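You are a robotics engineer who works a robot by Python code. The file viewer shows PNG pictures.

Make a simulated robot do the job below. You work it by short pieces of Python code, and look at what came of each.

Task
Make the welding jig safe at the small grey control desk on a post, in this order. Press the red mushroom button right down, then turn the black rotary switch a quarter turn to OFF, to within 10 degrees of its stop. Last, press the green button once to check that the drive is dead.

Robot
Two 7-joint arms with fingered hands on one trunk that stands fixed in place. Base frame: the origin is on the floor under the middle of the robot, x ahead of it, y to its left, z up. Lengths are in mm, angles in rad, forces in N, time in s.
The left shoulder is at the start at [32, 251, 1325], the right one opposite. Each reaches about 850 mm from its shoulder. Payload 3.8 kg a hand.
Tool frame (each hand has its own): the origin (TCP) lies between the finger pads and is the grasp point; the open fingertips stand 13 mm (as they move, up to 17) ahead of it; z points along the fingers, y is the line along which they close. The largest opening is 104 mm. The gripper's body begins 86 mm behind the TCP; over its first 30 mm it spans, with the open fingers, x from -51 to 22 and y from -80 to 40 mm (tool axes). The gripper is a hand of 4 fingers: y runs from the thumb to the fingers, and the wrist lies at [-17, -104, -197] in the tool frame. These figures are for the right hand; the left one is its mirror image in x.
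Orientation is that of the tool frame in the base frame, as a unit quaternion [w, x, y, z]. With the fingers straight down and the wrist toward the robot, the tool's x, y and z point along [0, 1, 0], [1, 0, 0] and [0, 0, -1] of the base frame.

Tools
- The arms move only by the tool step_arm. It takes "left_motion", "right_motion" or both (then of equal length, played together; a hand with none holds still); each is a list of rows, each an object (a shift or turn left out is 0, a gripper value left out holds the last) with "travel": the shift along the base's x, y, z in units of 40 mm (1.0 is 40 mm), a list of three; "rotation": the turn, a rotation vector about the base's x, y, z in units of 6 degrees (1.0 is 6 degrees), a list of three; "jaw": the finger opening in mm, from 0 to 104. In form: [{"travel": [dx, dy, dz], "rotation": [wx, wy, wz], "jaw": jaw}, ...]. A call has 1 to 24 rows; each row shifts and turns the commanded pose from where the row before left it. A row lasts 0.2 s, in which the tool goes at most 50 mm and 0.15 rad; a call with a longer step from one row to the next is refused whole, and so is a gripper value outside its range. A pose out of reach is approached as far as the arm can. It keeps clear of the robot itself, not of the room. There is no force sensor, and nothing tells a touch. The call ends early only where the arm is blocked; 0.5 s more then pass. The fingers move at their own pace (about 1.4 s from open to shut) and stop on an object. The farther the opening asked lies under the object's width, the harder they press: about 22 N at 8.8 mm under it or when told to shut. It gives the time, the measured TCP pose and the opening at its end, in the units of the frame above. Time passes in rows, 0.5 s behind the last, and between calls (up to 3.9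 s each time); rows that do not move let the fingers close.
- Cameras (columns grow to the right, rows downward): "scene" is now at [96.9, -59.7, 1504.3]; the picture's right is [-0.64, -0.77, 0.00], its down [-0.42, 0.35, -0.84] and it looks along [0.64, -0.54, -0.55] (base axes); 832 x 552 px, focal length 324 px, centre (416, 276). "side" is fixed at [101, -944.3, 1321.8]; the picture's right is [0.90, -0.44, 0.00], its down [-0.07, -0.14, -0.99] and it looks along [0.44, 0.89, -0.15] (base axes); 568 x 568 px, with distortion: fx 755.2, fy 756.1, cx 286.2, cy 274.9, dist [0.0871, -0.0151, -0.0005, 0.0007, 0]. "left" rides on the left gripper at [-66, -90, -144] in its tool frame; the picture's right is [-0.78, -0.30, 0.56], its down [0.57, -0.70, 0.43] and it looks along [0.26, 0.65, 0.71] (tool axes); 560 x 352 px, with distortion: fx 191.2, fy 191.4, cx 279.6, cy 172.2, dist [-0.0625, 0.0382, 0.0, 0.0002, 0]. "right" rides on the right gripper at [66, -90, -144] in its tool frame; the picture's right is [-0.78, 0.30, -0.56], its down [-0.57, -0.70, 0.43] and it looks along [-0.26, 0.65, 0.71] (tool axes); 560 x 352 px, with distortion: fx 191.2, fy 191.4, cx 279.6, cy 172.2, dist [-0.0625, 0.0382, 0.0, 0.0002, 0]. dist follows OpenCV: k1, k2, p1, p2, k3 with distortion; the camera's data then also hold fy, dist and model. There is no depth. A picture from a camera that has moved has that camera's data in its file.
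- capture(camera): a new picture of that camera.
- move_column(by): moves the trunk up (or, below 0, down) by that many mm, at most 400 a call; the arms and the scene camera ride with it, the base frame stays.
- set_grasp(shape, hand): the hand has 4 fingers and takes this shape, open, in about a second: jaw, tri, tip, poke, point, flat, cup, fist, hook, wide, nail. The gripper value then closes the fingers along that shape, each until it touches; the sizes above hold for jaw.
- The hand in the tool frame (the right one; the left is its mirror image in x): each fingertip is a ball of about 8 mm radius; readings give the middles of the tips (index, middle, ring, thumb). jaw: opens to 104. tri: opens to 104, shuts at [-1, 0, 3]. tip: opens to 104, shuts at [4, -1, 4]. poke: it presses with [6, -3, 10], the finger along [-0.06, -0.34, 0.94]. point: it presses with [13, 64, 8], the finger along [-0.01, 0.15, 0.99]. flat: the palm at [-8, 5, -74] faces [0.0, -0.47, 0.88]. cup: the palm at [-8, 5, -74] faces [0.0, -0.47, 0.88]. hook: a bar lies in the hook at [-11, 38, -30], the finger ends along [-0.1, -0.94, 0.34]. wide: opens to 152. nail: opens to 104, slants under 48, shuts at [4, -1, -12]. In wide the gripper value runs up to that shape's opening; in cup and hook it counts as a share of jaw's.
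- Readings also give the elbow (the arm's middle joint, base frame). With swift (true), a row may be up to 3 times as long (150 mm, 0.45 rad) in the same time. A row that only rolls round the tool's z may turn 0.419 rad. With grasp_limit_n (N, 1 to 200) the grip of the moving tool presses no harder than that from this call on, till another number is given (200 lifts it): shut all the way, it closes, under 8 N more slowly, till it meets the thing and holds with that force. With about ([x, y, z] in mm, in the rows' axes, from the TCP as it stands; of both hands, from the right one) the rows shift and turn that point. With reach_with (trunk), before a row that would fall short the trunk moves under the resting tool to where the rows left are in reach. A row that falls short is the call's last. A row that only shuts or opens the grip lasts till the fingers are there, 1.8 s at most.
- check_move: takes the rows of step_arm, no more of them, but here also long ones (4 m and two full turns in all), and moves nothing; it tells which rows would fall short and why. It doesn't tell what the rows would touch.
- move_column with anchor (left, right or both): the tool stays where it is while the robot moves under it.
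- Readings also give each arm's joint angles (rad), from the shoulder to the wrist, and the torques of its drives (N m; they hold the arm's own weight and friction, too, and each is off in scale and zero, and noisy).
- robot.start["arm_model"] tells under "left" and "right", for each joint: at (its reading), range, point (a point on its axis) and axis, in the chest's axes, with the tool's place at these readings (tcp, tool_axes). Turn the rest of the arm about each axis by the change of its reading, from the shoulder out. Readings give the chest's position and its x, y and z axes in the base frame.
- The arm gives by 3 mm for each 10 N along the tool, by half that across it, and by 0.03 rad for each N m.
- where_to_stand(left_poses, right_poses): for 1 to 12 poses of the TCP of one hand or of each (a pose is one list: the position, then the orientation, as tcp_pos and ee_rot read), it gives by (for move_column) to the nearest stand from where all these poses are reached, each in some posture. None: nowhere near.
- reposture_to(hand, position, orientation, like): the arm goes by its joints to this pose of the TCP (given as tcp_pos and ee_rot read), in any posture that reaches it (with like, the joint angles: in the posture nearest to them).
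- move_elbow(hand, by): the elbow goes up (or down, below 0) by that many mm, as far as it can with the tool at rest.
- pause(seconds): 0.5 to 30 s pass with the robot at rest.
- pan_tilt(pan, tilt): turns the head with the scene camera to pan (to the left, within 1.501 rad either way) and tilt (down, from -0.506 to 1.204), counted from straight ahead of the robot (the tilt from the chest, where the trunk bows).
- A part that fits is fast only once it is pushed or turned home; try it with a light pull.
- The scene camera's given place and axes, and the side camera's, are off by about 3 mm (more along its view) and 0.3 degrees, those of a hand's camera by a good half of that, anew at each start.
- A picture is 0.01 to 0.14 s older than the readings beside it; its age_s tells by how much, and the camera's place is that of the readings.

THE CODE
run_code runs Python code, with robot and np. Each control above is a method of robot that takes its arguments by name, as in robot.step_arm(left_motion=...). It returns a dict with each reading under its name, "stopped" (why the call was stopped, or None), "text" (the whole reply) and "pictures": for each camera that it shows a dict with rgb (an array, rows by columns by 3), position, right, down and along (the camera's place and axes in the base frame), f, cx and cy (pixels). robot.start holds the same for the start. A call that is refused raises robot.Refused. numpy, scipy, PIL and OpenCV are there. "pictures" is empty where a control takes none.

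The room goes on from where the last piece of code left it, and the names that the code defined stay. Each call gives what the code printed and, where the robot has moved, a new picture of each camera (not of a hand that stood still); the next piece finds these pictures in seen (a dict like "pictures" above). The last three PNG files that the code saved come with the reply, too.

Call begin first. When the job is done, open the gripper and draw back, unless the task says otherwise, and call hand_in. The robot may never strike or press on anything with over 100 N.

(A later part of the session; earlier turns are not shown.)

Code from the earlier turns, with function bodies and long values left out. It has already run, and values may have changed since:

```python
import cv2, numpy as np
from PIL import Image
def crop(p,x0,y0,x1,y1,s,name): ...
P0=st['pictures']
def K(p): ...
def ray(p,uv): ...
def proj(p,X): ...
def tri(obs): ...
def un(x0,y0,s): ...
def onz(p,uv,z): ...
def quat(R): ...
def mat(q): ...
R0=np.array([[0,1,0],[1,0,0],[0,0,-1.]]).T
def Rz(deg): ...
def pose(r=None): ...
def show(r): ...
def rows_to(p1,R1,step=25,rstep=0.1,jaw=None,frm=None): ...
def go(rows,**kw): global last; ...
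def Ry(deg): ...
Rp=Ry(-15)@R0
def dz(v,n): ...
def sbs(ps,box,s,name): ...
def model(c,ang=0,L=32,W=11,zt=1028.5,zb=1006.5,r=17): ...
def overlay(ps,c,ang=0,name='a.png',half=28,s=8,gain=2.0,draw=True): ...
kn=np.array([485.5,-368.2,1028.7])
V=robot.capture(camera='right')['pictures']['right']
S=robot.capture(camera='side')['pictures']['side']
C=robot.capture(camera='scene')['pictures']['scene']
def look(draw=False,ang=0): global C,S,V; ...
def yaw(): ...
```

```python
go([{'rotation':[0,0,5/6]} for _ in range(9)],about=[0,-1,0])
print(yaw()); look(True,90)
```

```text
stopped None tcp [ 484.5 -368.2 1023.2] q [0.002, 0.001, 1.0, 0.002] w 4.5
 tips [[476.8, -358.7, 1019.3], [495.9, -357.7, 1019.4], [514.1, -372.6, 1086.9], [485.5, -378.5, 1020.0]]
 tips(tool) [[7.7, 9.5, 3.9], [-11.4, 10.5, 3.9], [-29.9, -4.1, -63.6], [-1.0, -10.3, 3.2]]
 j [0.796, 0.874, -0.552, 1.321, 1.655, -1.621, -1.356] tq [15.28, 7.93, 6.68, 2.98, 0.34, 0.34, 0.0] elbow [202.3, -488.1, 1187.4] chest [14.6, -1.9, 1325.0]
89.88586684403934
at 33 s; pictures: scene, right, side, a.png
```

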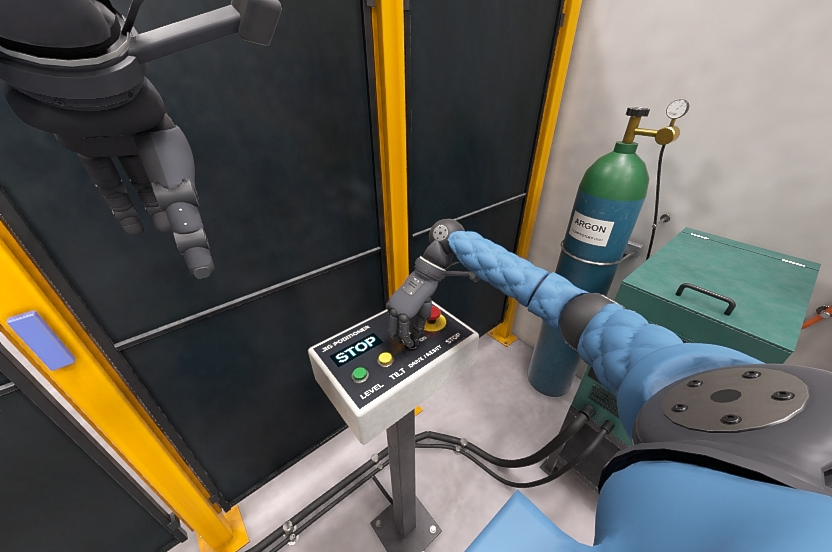

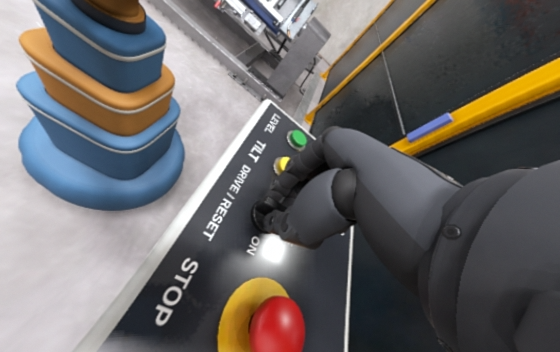

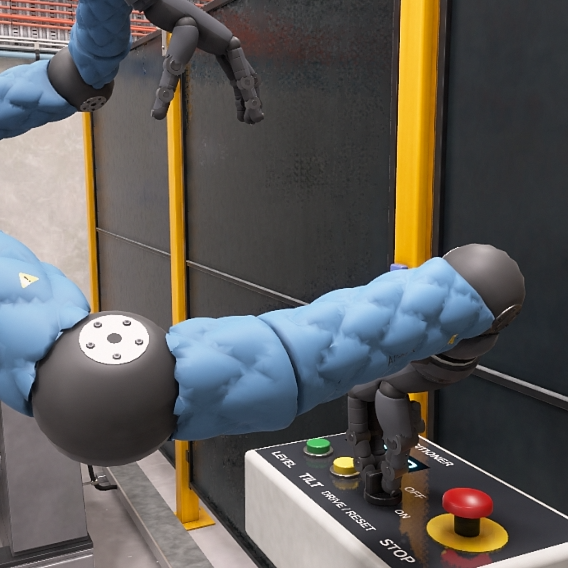

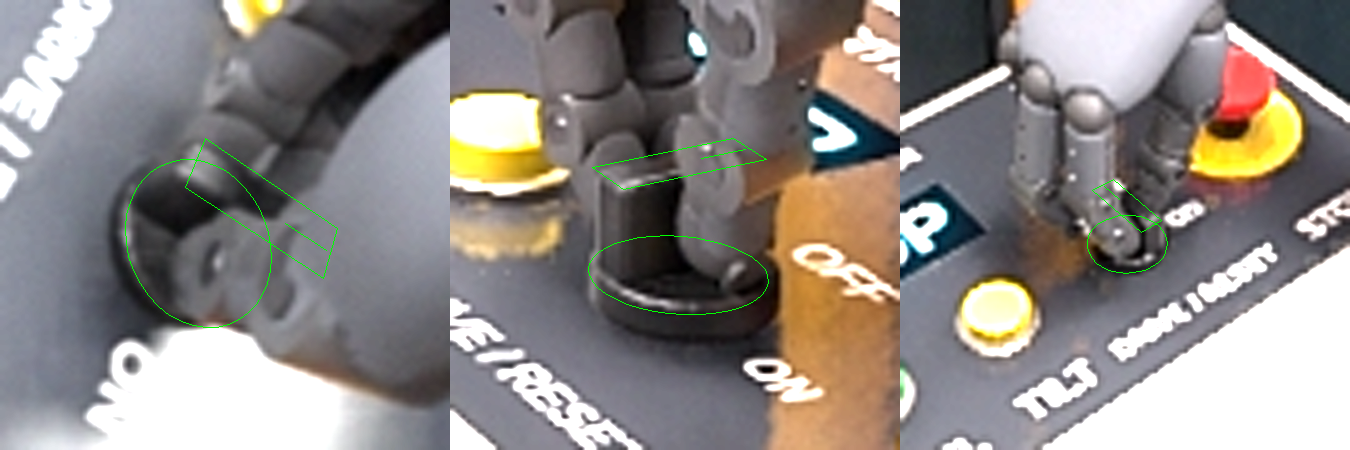

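```python
go([{'rotation':[0,0,2/6]} for _ in range(2)])
print(yaw())
go([{'jaw':20},{'jaw':36},{}])
go(dz(50,5))
look(True,90)
overlay([V,S,C],kn,ang=90,name='b.png',half=28,s=8,draw=False)
```

```text
stopped None tcp [ 485.  -368.1 1023.3] q [-0.002, -0.036, 0.999, 0.004] w 4.0
 tips [[476.2, -357.6, 1019.8], [495.3, -357.0, 1019.6], [515.4, -370.5, 1086.8], [485.9, -379.0, 1020.6]]
 tips(tool) [[8.0, 11.1, 3.6], [-11.1, 10.3, 3.7], [-29.9, -4.1, -63.6], [-0.1, -11.0, 2.6]]
 j [0.829, 0.852, -0.571, 1.278, 1.655, -1.676, -1.424] tq [14.96, 7.29, 6.01, 2.77, 0.68, -0.02, -0.02] elbow [210.8, -481.9, 1188.9] chest [15.9, -1.6, 1324.8]
94.12677397133258
stopped None tcp [ 484.7 -368.1 1023.6] q [-0.002, -0.036, 0.999, 0.004] w 36.6
 tips [[474.0, -342.7, 1019.7], [493.9, -342.3, 1020.4], [515.5, -373.4, 1077.8], [486.3, -395.2, 1020.5]]
 tips(tool) [[8.8, 26.1, 4.1], [-11.0, 25.0, 3.4], [-30.1, -7.1, -54.4], [0.3, -27.2, 2.9]]
 j [0.831, 0.852, -0.571, 1.278, 1.655, -1.677, -1.422] tq [14.09, 7.32, 5.54, 2.77, 0.71, 0.03, 0.11] elbow [210.8, -481.9, 1188.9] chest [15.6, -1.6, 1324.8]
stopped None tcp [ 486.  -366.6 1072.6] q [-0.002, -0.036, 0.999, 0.004] w 36.6
 tips [[475.3, -341.2, 1068.7], [495.2, -340.8, 1069.4], [516.8, -371.9, 1126.8], [487.6, -393.7, 1069.5]]
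 tips(tool) [[8.8, 26.1, 4.1], [-11.0, 25.0, 3.4], [-30.1, -7.1, -54.4], [0.3, -27.2, 2.9]]
 j [0.902, 0.869, -0.548, 1.323, 1.684, -1.754, -1.339] tq [14.8, 6.78, 6.0, 2.71, 0.73, 0.08, 0.03] elbow [219.6, -488.3, 1200.1] chest [15.6, -1.6, 1324.8]
at 38 s; pictures: scene, right, side, a.png, b.png
```

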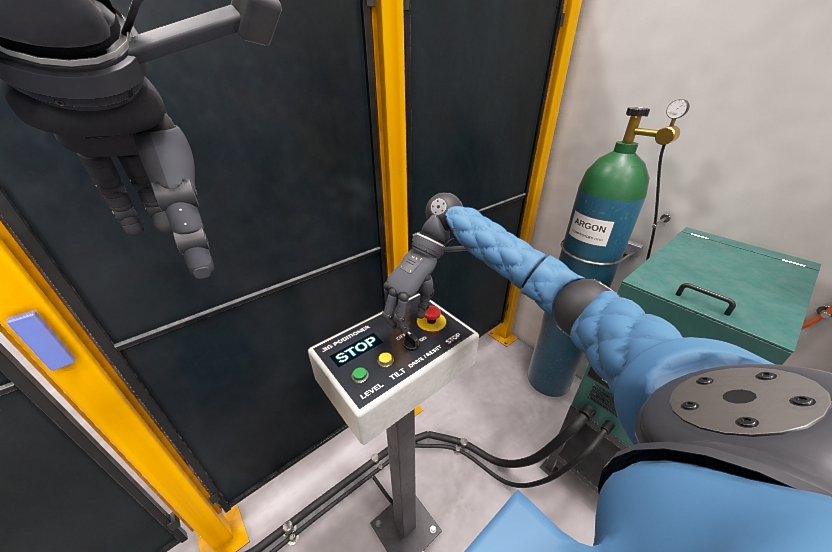

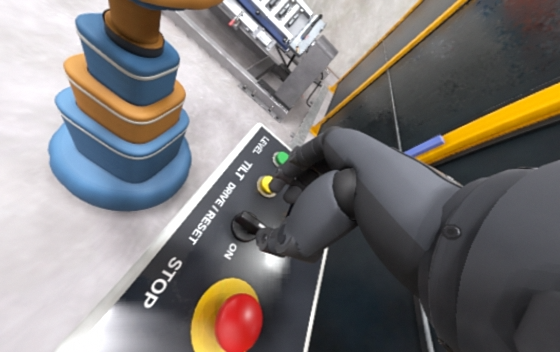

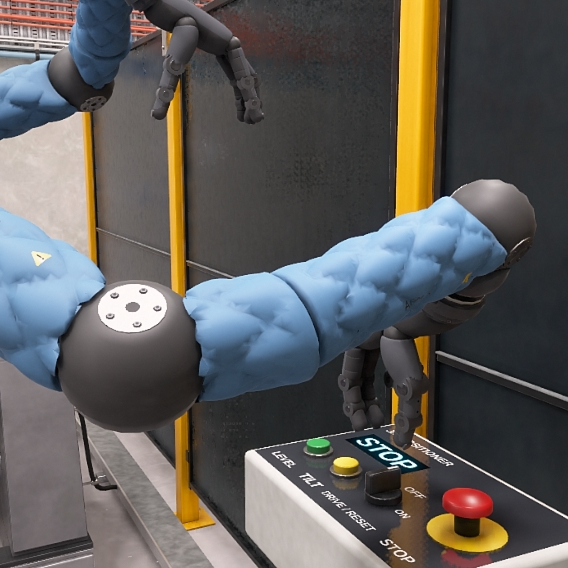

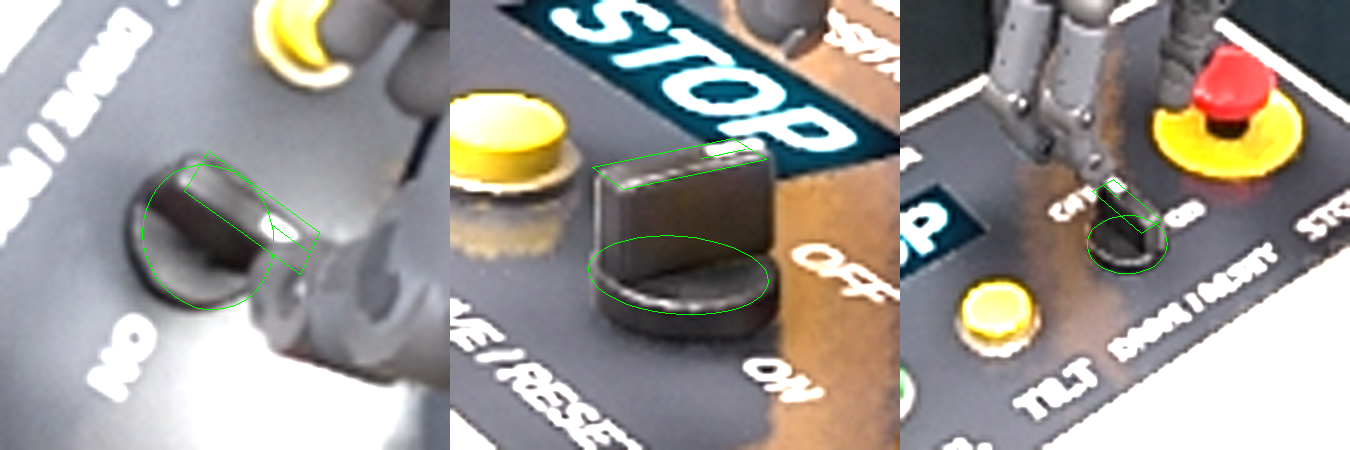

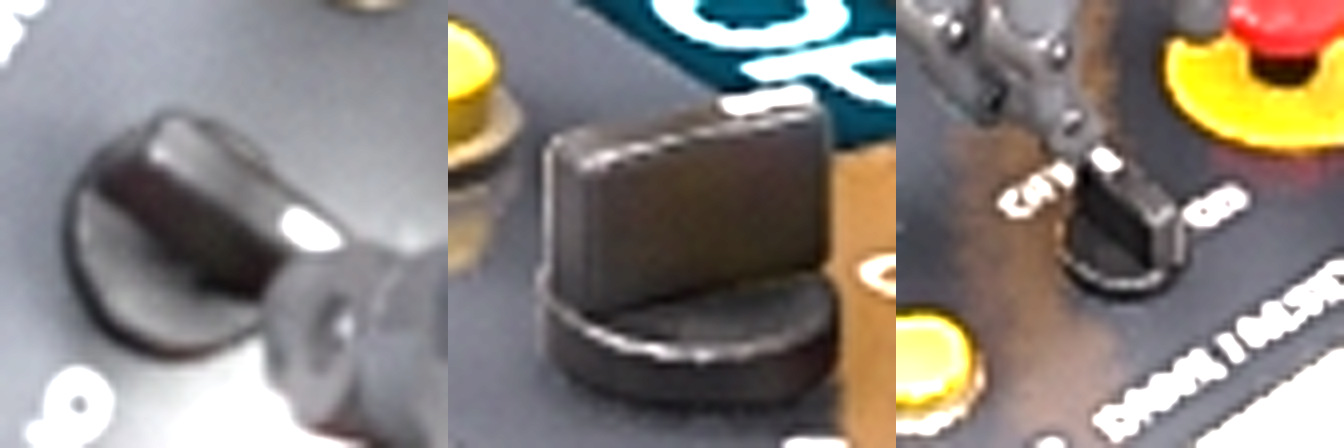

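```python
go(rows_to([486,-350,1130],Rz(60)@R0,step=20))
go(rows_to([486,-300,1130],Rp,step=20))
last=robot.set_grasp(shape='poke',hand='right'); show(last)
last=robot.pause(seconds=1.0); show(last)
P6r=robot.capture(camera='right')['pictures']['right']
gr=np.array([485.7,-238.2,1010.5])
tip=np.array(last['right_fingertips'][0])
go(rows_to(gr+[0,0,8+40]-Rp@tip,Rp,step=15))
overlay([P6r],kn,ang=90,name='b.png',half=28,s=8,gain=1.5)
```

```text
stopped None tcp [ 484.7 -350.9 1132.1] q [0.003, 0.258, 0.966, -0.004] w 36.6
 tips [[490.1, -323.9, 1127.8], [506.7, -334.7, 1128.6], [507.0, -371.6, 1186.8], [470.9, -374.4, 1129.4]]
 tips(tool) [[8.8, 26.1, 4.1], [-11.0, 25.0, 3.4], [-30.1, -7.1, -54.4], [0.3, -27.2, 2.9]]
 j [0.824, 1.033, -0.464, 1.691, 1.599, -1.468, -0.616] tq [12.0, 7.64, 6.61, 1.98, 0.49, 0.53, -0.03] elbow [173.1, -521.6, 1218.2] chest [16.1, -1.7, 1324.6]
stopped None tcp [ 486.  -299.1 1128.2] q [0.09, 0.703, 0.699, 0.096] w 36.6
 tips [[512.3, -290.4, 1131.1], [511.0, -310.2, 1131.3], [464.8, -329.6, 1178.6], [460.5, -298.6, 1118.3]]
 tips(tool) [[8.8, 26.1, 4.1], [-11.0, 25.0, 3.4], [-30.1, -7.1, -54.4], [0.3, -27.2, 2.9]]
 j [0.532, 1.016, -0.426, 2.302, 0.59, -1.381, 0.845] tq [9.49, 7.99, 6.49, 2.46, -0.8, 0.62, 0.12] elbow [141.1, -516.8, 1180.8] chest [16.0, -1.5, 1324.6]
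stopped None tcp [ 485.9 -299.1 1128.4] q [0.09, 0.703, 0.699, 0.096] w 0.0
 tips [[480.7, -292.6, 1125.8], [471.5, -310.2, 1169.1], [466.2, -329.3, 1171.5], [478.9, -281.5, 1161.0]]
 tips(tool) [[6.5, -5.7, 1.2], [-10.8, -3.2, -43.1], [-29.9, -7.6, -47.0], [17.9, 1.6, -33.2]]
 j [0.532, 1.016, -0.426, 2.302, 0.59, -1.381, 0.845] tq [9.42, 7.48, 7.02, 2.0, -0.65, 0.51, 0.01] elbow [141.1, -516.8, 1180.8] chest [15.9, -1.5, 1324.6]
stopped None tcp [ 486.  -299.1 1128.3] q [0.09, 0.703, 0.699, 0.096] w 0.0
 tips [[474.9, -292.7, 1126.3], [470.3, -310.0, 1171.8], [464.8, -329.7, 1178.3], [475.7, -282.6, 1161.2]]
 tips(tool) [[6.3, -11.3, -0.9], [-10.6, -3.7, -46.2], [-30.2, -7.2, -54.0], [16.8, -1.5, -34.3]]
 j [0.532, 1.016, -0.426, 2.302, 0.59, -1.381, 0.845] tq [9.66, 6.95, 6.31, 2.48, -0.62, 0.66, 0.07] elbow [141.1, -516.8, 1180.8] chest [16.0, -1.5, 1324.6]
stopped None tcp [ 496.4 -246.2 1061. ] q [0.093, 0.703, 0.7, 0.091] w 0.0
 tips [[485.3, -240.4, 1060.3], [480.9, -256.6, 1104.7], [475.4, -276.2, 1111.4], [486.2, -229.3, 1093.7]]
 tips(tool) [[5.8, -10.9, -2.2], [-10.6, -3.7, -46.2], [-30.2, -7.2, -54.0], [16.8, -1.5, -34.3]]
 j [0.492, 0.822, -0.6, 2.236, 0.305, -1.379, 0.88] tq [9.64, 4.84, 5.03, 3.12, -0.75, 0.69, 0.07] elbow [158.1, -474.5, 1127.4] chest [15.4, -1.3, 1324.5]
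at 47 s; pictures: scene, right, side, b.png
```

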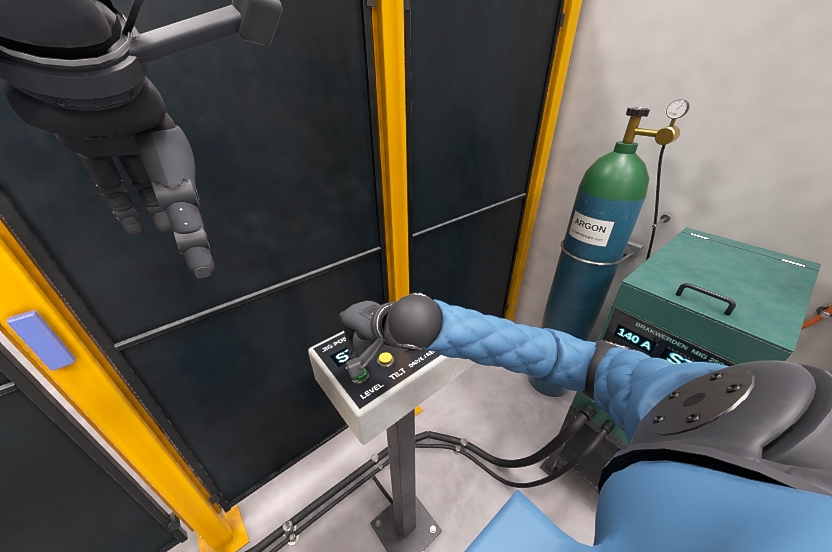

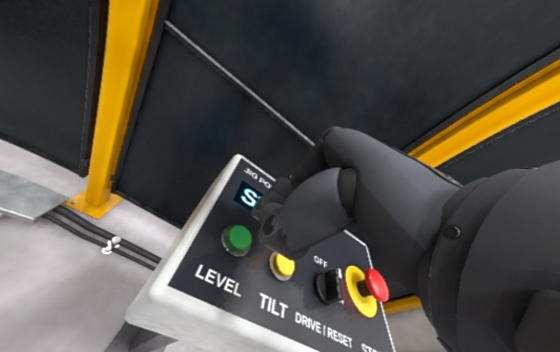

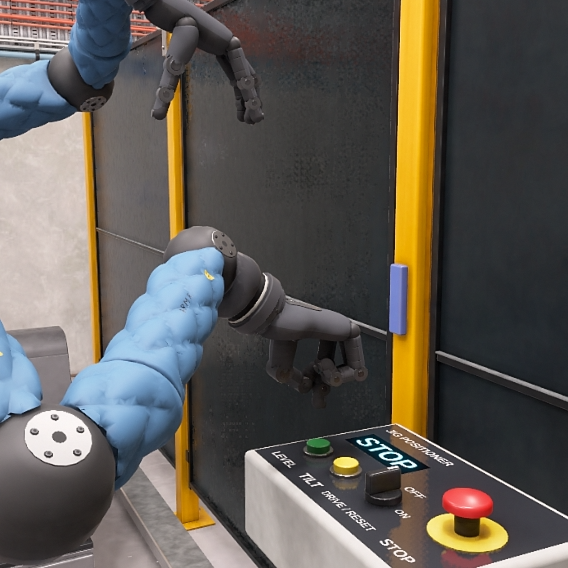

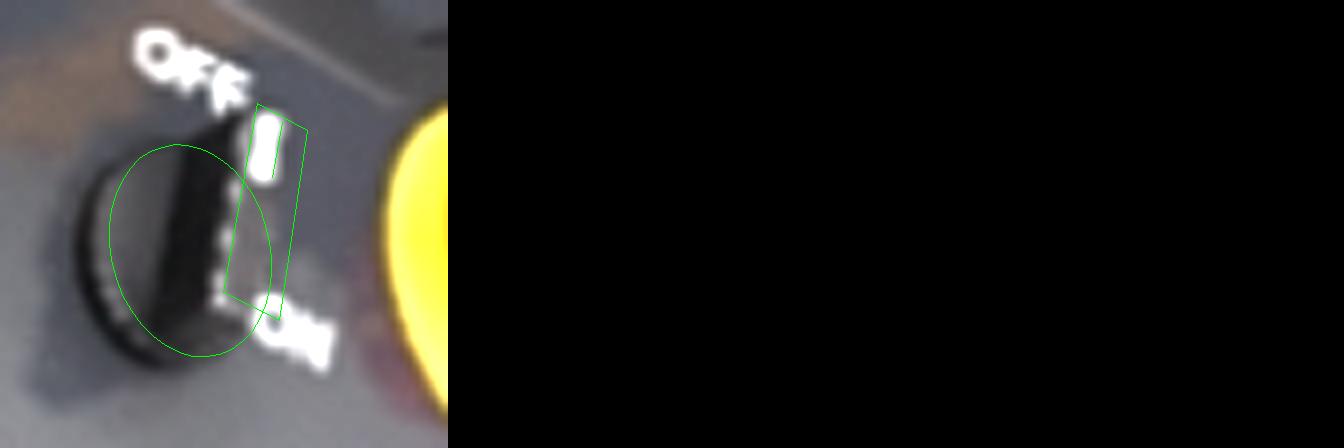

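```python
tip=np.array(last['right_fingertips'][0])
go(rows_to(gr+[0,0,8+10]-Rp@tip,Rp,step=8))
def look2(name='a.png'):
    global V,S
    V=robot.capture(camera='right')['pictures']['right']; S=robot.capture(camera='side')['pictures']['side']
    p,R=pose(); tp=p+R@np.array(last['right_fingertips'][0])
    ims=[]
    for pc in [V,S]:
        u,v=proj(pc,gr+[0,0,10])[0].round().astype(int);h=40;s=8
        im=cv2.resize(pc['rgb'][v-h:v+h,u-h:u+h],None,fx=s,fy=s,interpolation=cv2.INTER_CUBIC)
        im=np.clip(im*1.6,0,255).astype(np.uint8)
        for q in [tp,gr]:
            w=((proj(pc,q)[0]-[u-h,v-h]+.5)*s).astype(int); cv2.circle(im,tuple(int(z) for z in w),3,(255,0,255),-1)
        ims.append(im)
    Image.fromarray(np.hstack(ims)).save(name)
look2()
```

```text
stopped None tcp [ 496.2 -243.4 1028.6] q [0.092, 0.7, 0.703, 0.092] w 0.0
 tips [[485.1, -237.6, 1027.9], [480.8, -254.0, 1072.3], [475.4, -273.7, 1078.9], [485.8, -226.6, 1061.3]]
 tips(tool) [[5.8, -10.9, -2.2], [-10.6, -3.7, -46.2], [-30.2, -7.2, -54.0], [16.8, -1.5, -34.3]]
 j [0.433, 0.81, -0.623, 2.192, 0.244, -1.295, 0.887] tq [9.9, 6.49, 6.16, 4.52, -0.62, 0.73, 0.04] elbow [144.7, -471.8, 1120.2] chest [15.2, -1.4, 1324.5]
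at 48 s; pictures: scene, right, side, a.png
```

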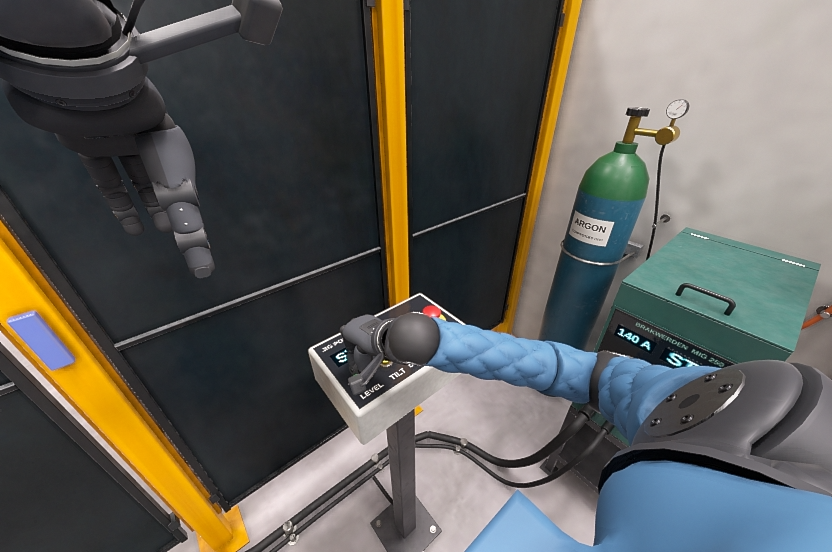

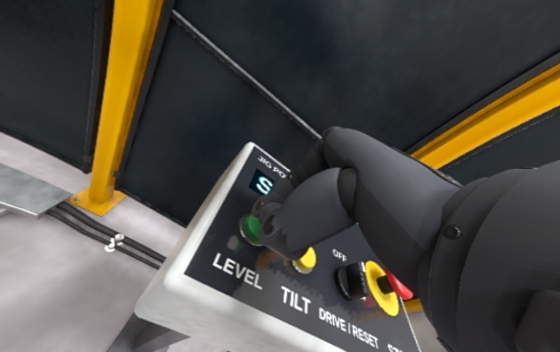

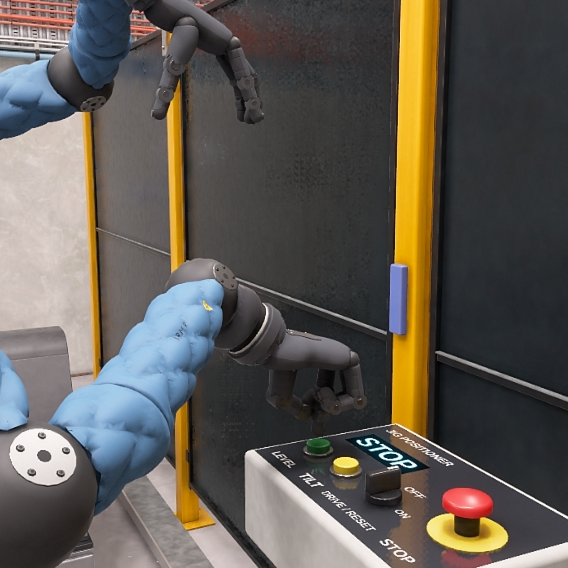

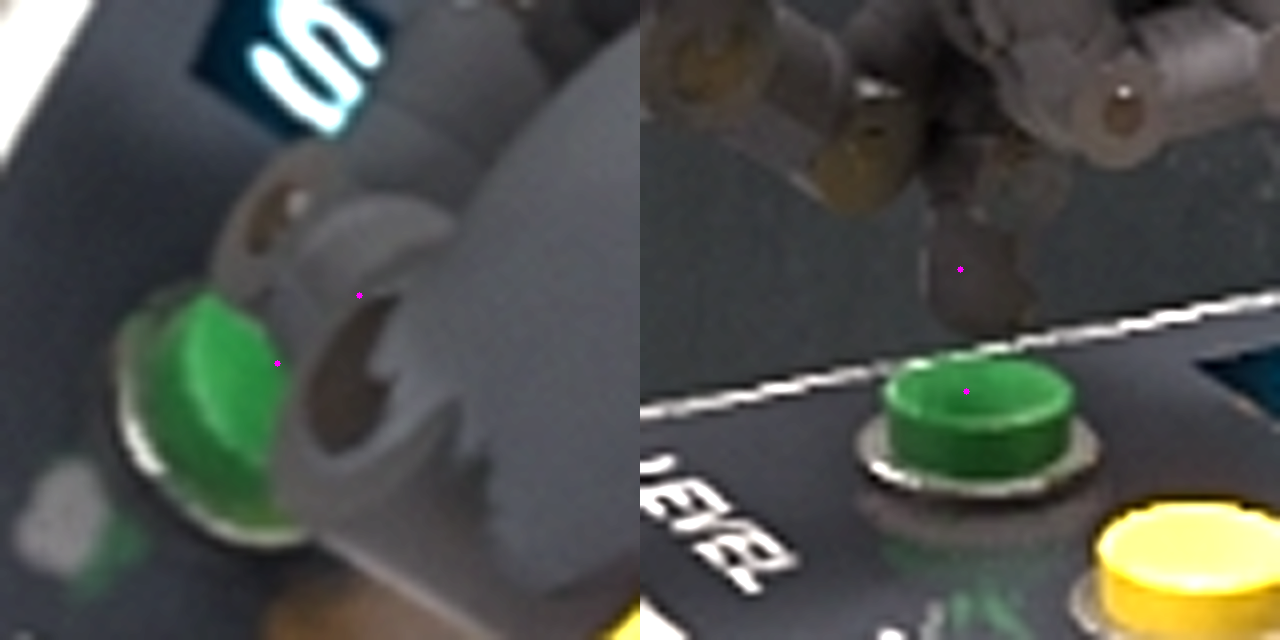

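```python
Sg0=S
go(dz(-17,5))
look2()
sbs([Sg0,S],(295,405,345,465),12,'b.png')
```

```text
stopped None tcp [ 497.  -244.2 1015.4] q [0.092, 0.698, 0.703, 0.096] w 0.0
 tips [[485.9, -238.5, 1014.7], [481.3, -255.1, 1058.9], [476.1, -274.8, 1065.4], [485.2, -227.5, 1048.2]]
 tips(tool) [[5.8, -10.9, -2.2], [-10.6, -3.7, -46.2], [-30.2, -7.2, -54.0], [16.9, -2.6, -34.6]]
 j [0.408, 0.803, -0.628, 2.166, 0.216, -1.251, 0.892] tq [6.05, 5.63, 3.08, 0.42, 0.18, -0.25, -0.16] elbow [141.6, -470.9, 1115.3] chest [14.2, -0.5, 1324.6]
at 49 s; pictures: scene, right, side, a.png, b.png
```

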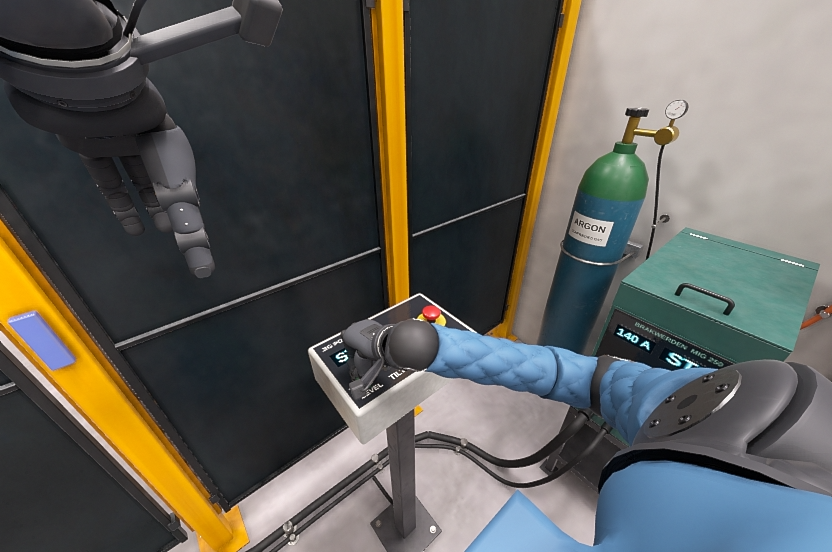

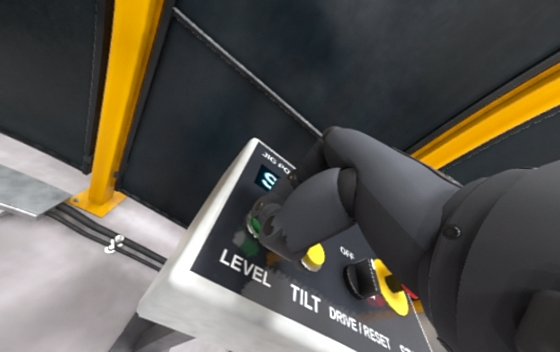

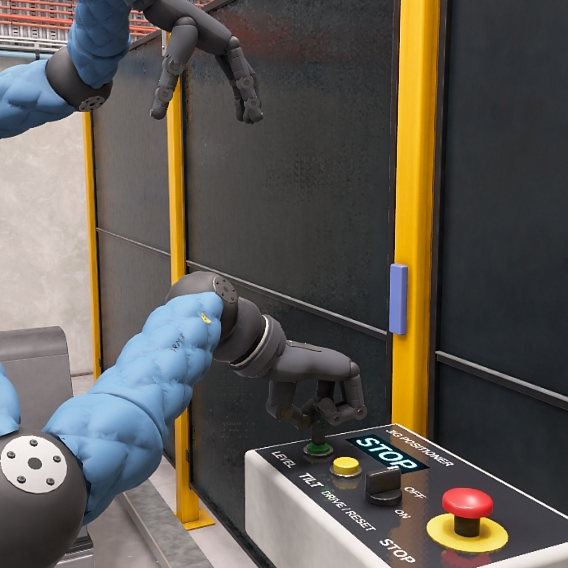

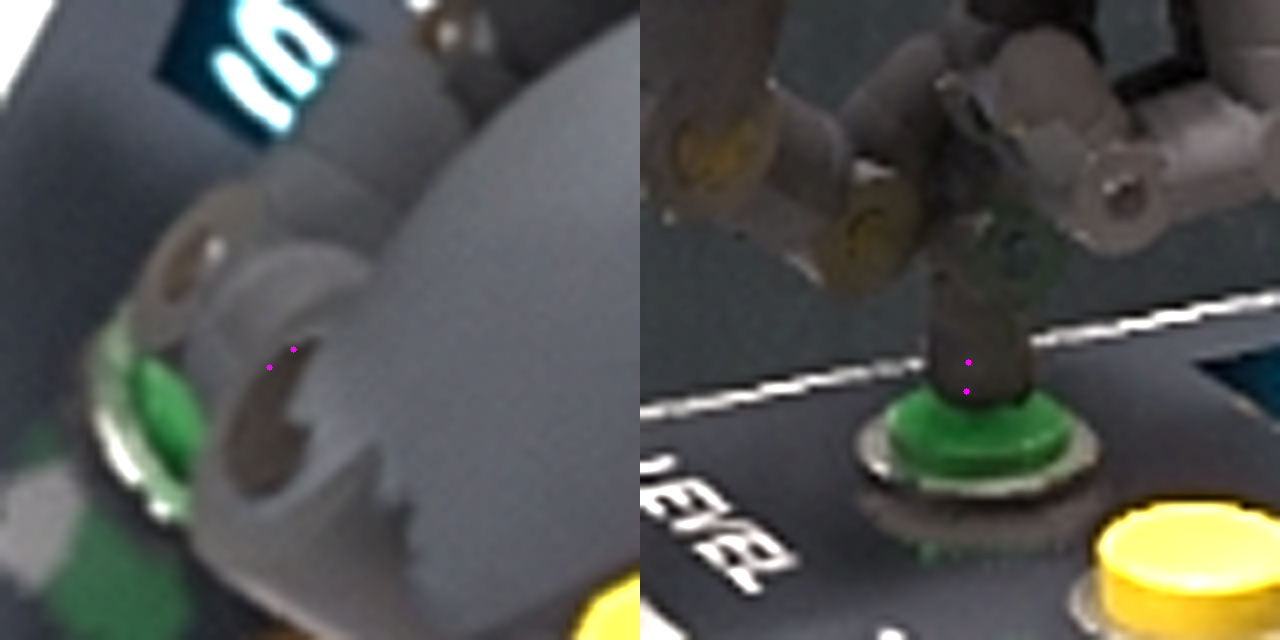

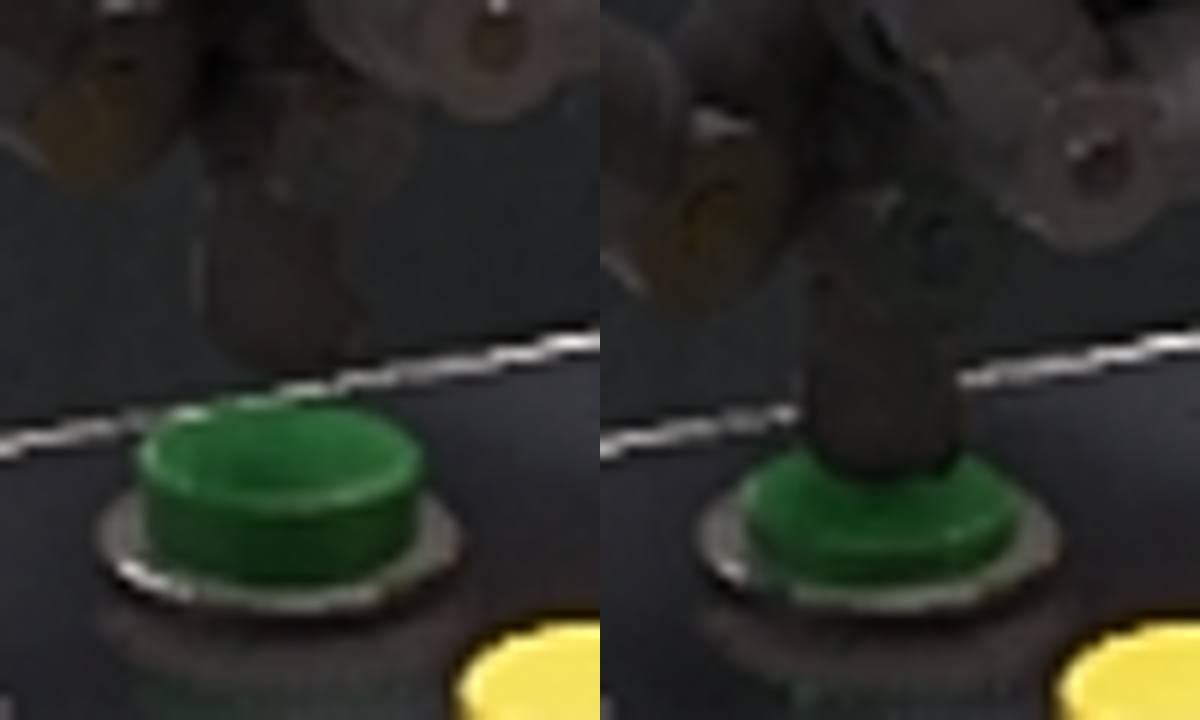

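```python
Sg1=S
go(dz(-3,2))
Sg2=robot.capture(camera='side')['pictures']['side']
go(dz(30,3)+dz(90,4))
Sg3=robot.capture(camera='side')['pictures']['side']
sbs([Sg1,Sg2,Sg3],(295,415,345,465),9,'b.png')
```

```text
stopped None tcp [ 496.6 -244.  1016.6] q [0.092, 0.699, 0.703, 0.098] w 0.0
 tips [[488.8, -238.7, 1014.4], [480.8, -255.0, 1060.1], [475.5, -274.7, 1066.5], [487.0, -227.8, 1049.0]]
 tips(tool) [[5.3, -8.1, 0.1], [-10.6, -3.7, -46.2], [-30.2, -7.2, -54.0], [16.5, -0.6, -33.6]]
 j [0.407, 0.805, -0.627, 2.168, 0.216, -1.248, 0.892] tq [4.07, 4.92, 0.81, -1.29, 0.31, -0.39, -0.27] elbow [140.9, -471.2, 1117.8] chest [12.3, -1.3, 1324.3]
stopped None tcp [ 498.  -244.7 1129.1] q [0.093, 0.699, 0.703, 0.092] w 0.0
 tips [[496.9, -238.6, 1126.9], [482.5, -255.3, 1172.8], [477.2, -274.9, 1179.4], [483.8, -238.3, 1167.4]]
 tips(tool) [[6.1, -1.6, 1.8], [-10.6, -3.7, -46.2], [-30.2, -7.2, -54.0], [6.4, -3.7, -40.7]]
 j [0.654, 0.803, -0.546, 2.283, 0.463, -1.55, 0.834] tq [10.42, 4.83, 6.16, 2.45, -0.79, 0.73, 0.11] elbow [191.0, -472.1, 1148.9] chest [16.7, -1.5, 1324.2]
at 52 s; pictures: scene, right, side, b.png
```

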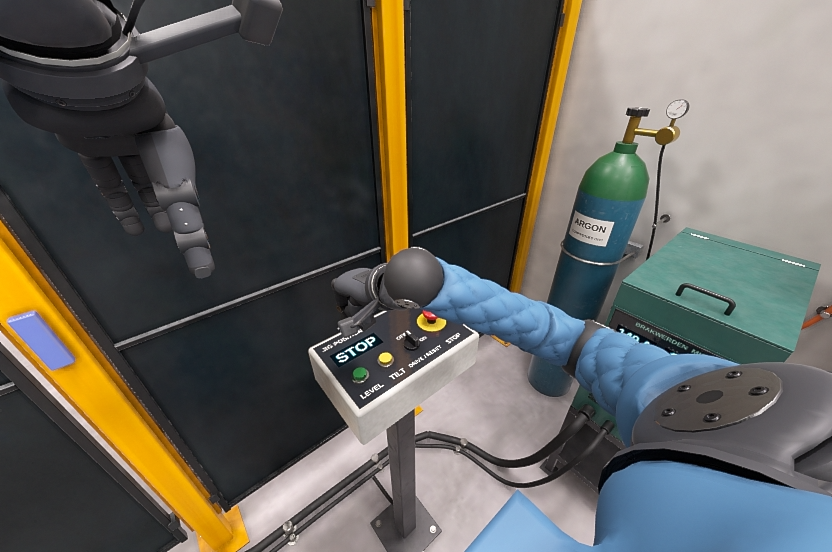

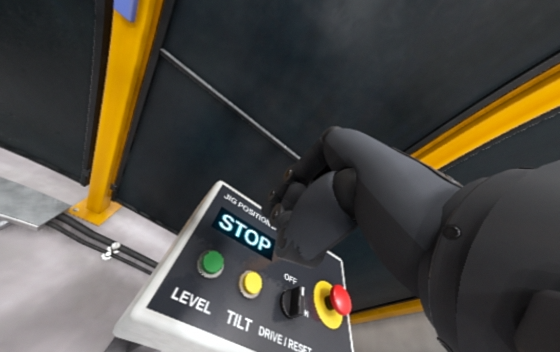

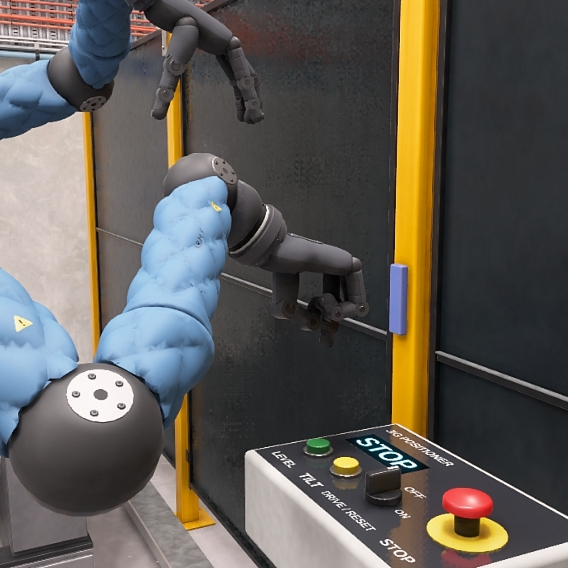

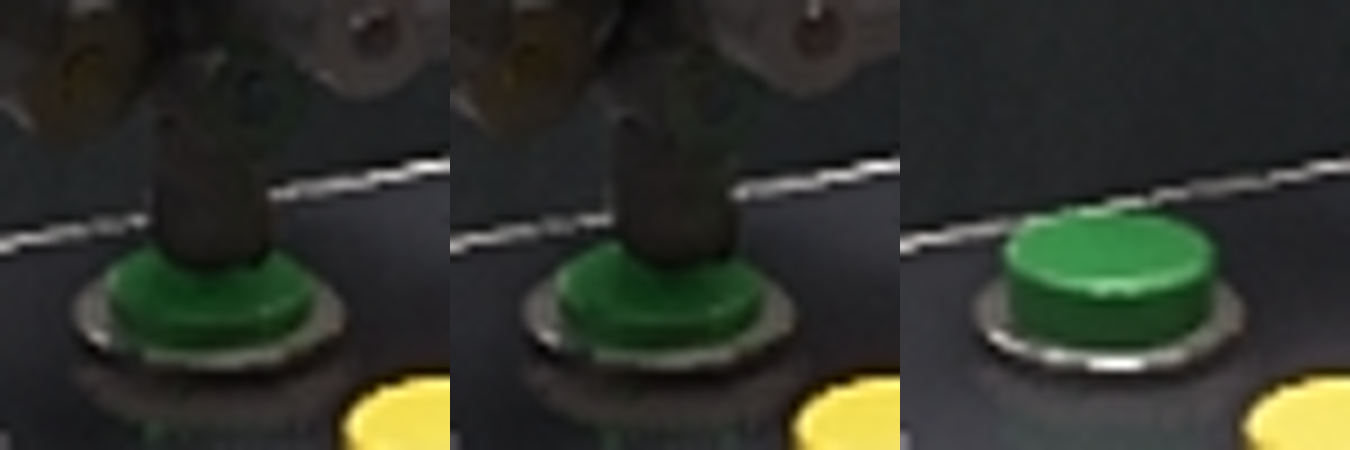

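```python
go(rows_to([400,-470,1290],R0,step=25))
last=robot.set_grasp(shape='jaw',hand='right'); show(last)
last=robot.pause(seconds=2)
look(True,90)
Image.fromarray(np.vstack([cv2.resize(p['rgb'][420:568,280:530],None,fx=4,fy=4,interpolation=cv2.INTER_CUBIC) for p in [P0['side'],S]])).save('b.png')
```

```text
stopped None tcp [ 400.1 -468.  1288.8] q [-0.002, 0.706, 0.709, 0.002] w 0.0
 tips [[400.2, -461.4, 1285.7], [396.4, -478.9, 1334.9], [393.0, -498.5, 1342.6], [396.1, -461.1, 1328.7]]
 tips(tool) [[6.6, 0.1, 3.1], [-10.6, -3.7, -46.2], [-30.2, -7.2, -54.0], [7.1, -4.0, -39.9]]
 j [0.503, 1.403, 0.211, 1.997, 1.438, -1.667, 0.387] tq [7.25, 12.36, 5.67, 0.26, -0.31, 0.66, 0.04] elbow [79.0, -567.9, 1295.1] chest [14.5, -1.3, 1325.1]
stopped None tcp [ 400.3 -467.8 1288.6] q [-0.002, 0.705, 0.709, 0.002] w 92.9
 tips [[454.7, -455.1, 1284.7], [452.2, -478.7, 1283.7], [452.2, -501.8, 1285.3], [343.4, -468.0, 1287.1]]
 tips(tool) [[12.4, 54.5, 4.0], [-11.2, 51.8, 4.8], [-34.3, 51.7, 3.1], [0.1, -56.9, 1.5]]
 j [0.504, 1.403, 0.208, 1.998, 1.438, -1.665, 0.387] tq [7.91, 11.71, 6.39, -0.25, -0.3, 0.66, 0.06] elbow [79.0, -567.9, 1295.1] chest [14.7, -1.2, 1325.1]
at 58 s; pictures: scene, right, side, a.png, b.png
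```

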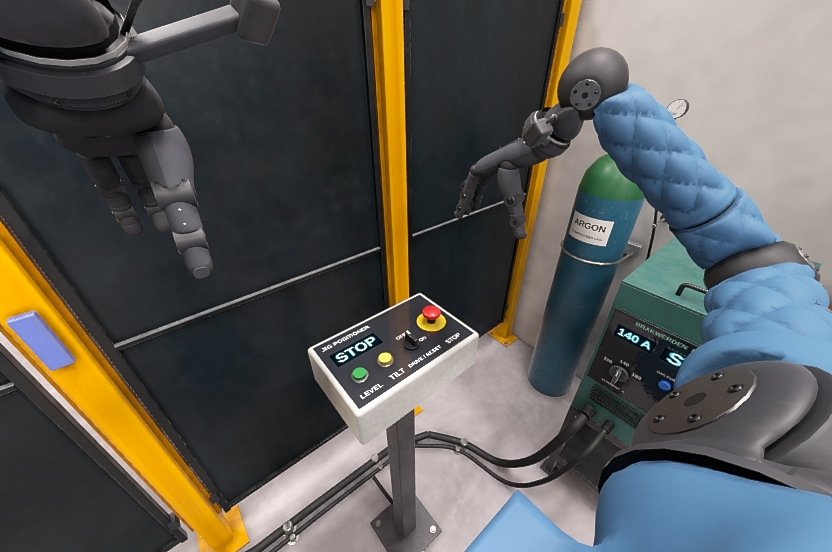

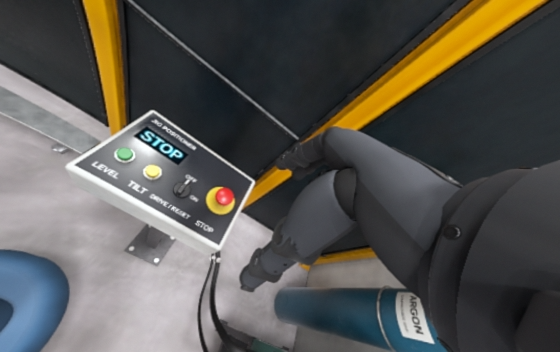

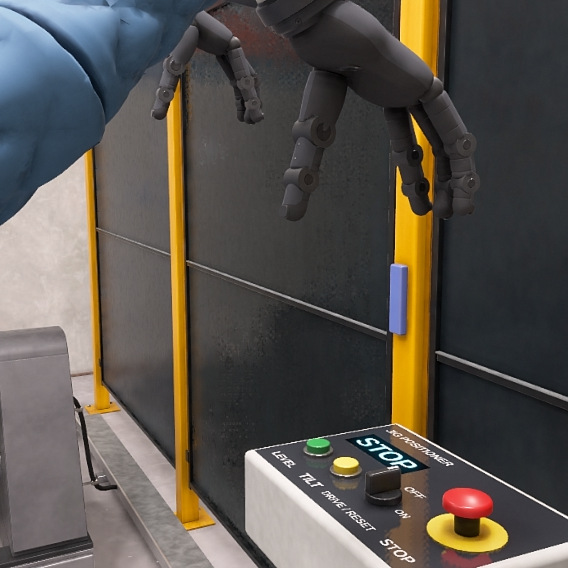

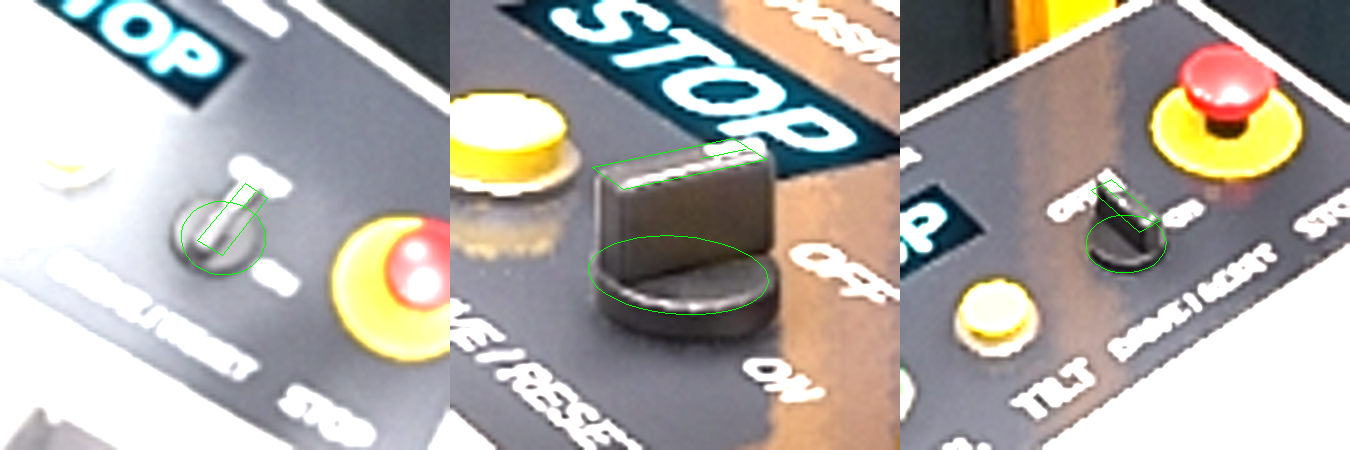

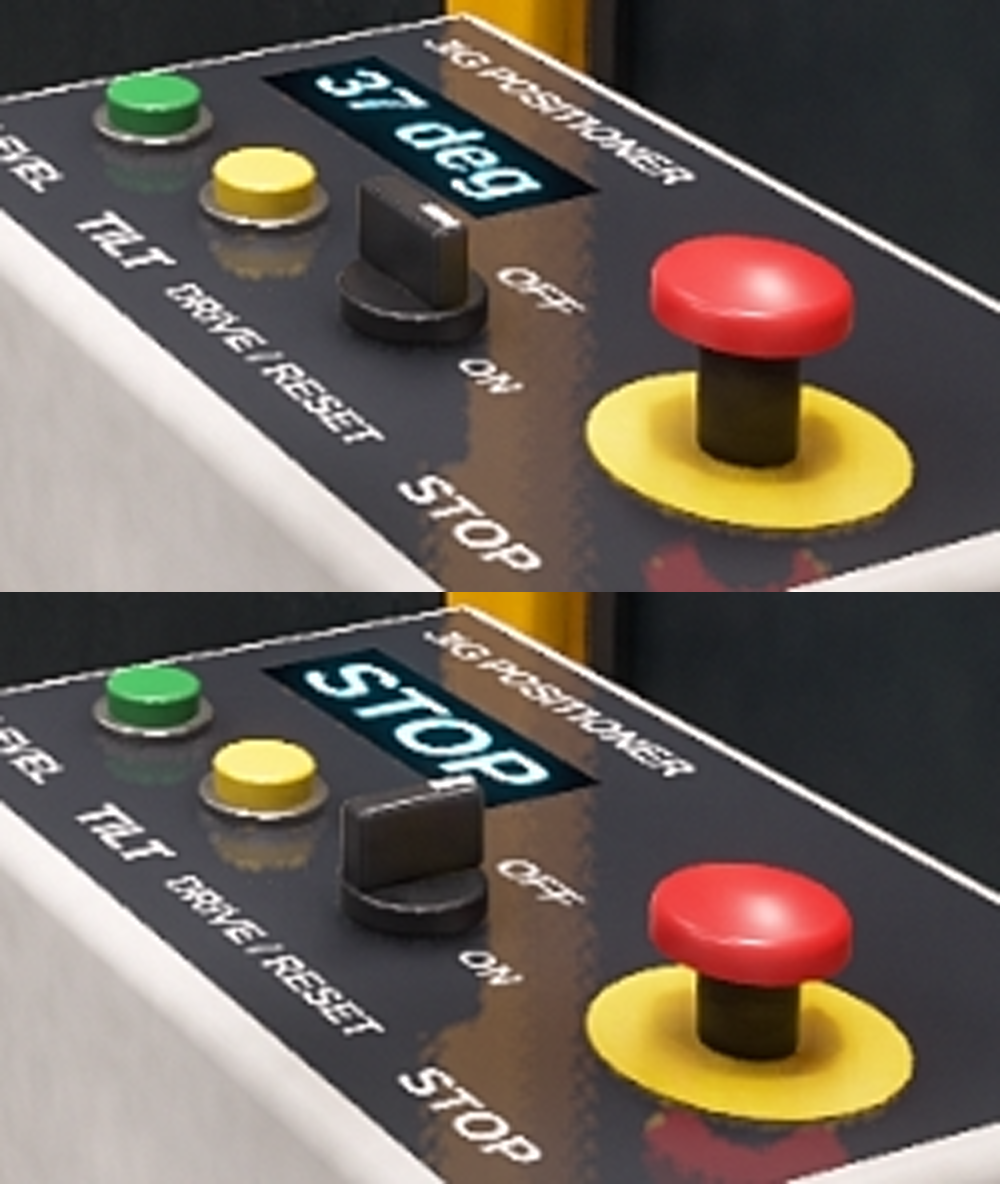

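Request:
hand_in()

```text
Handed in.
```

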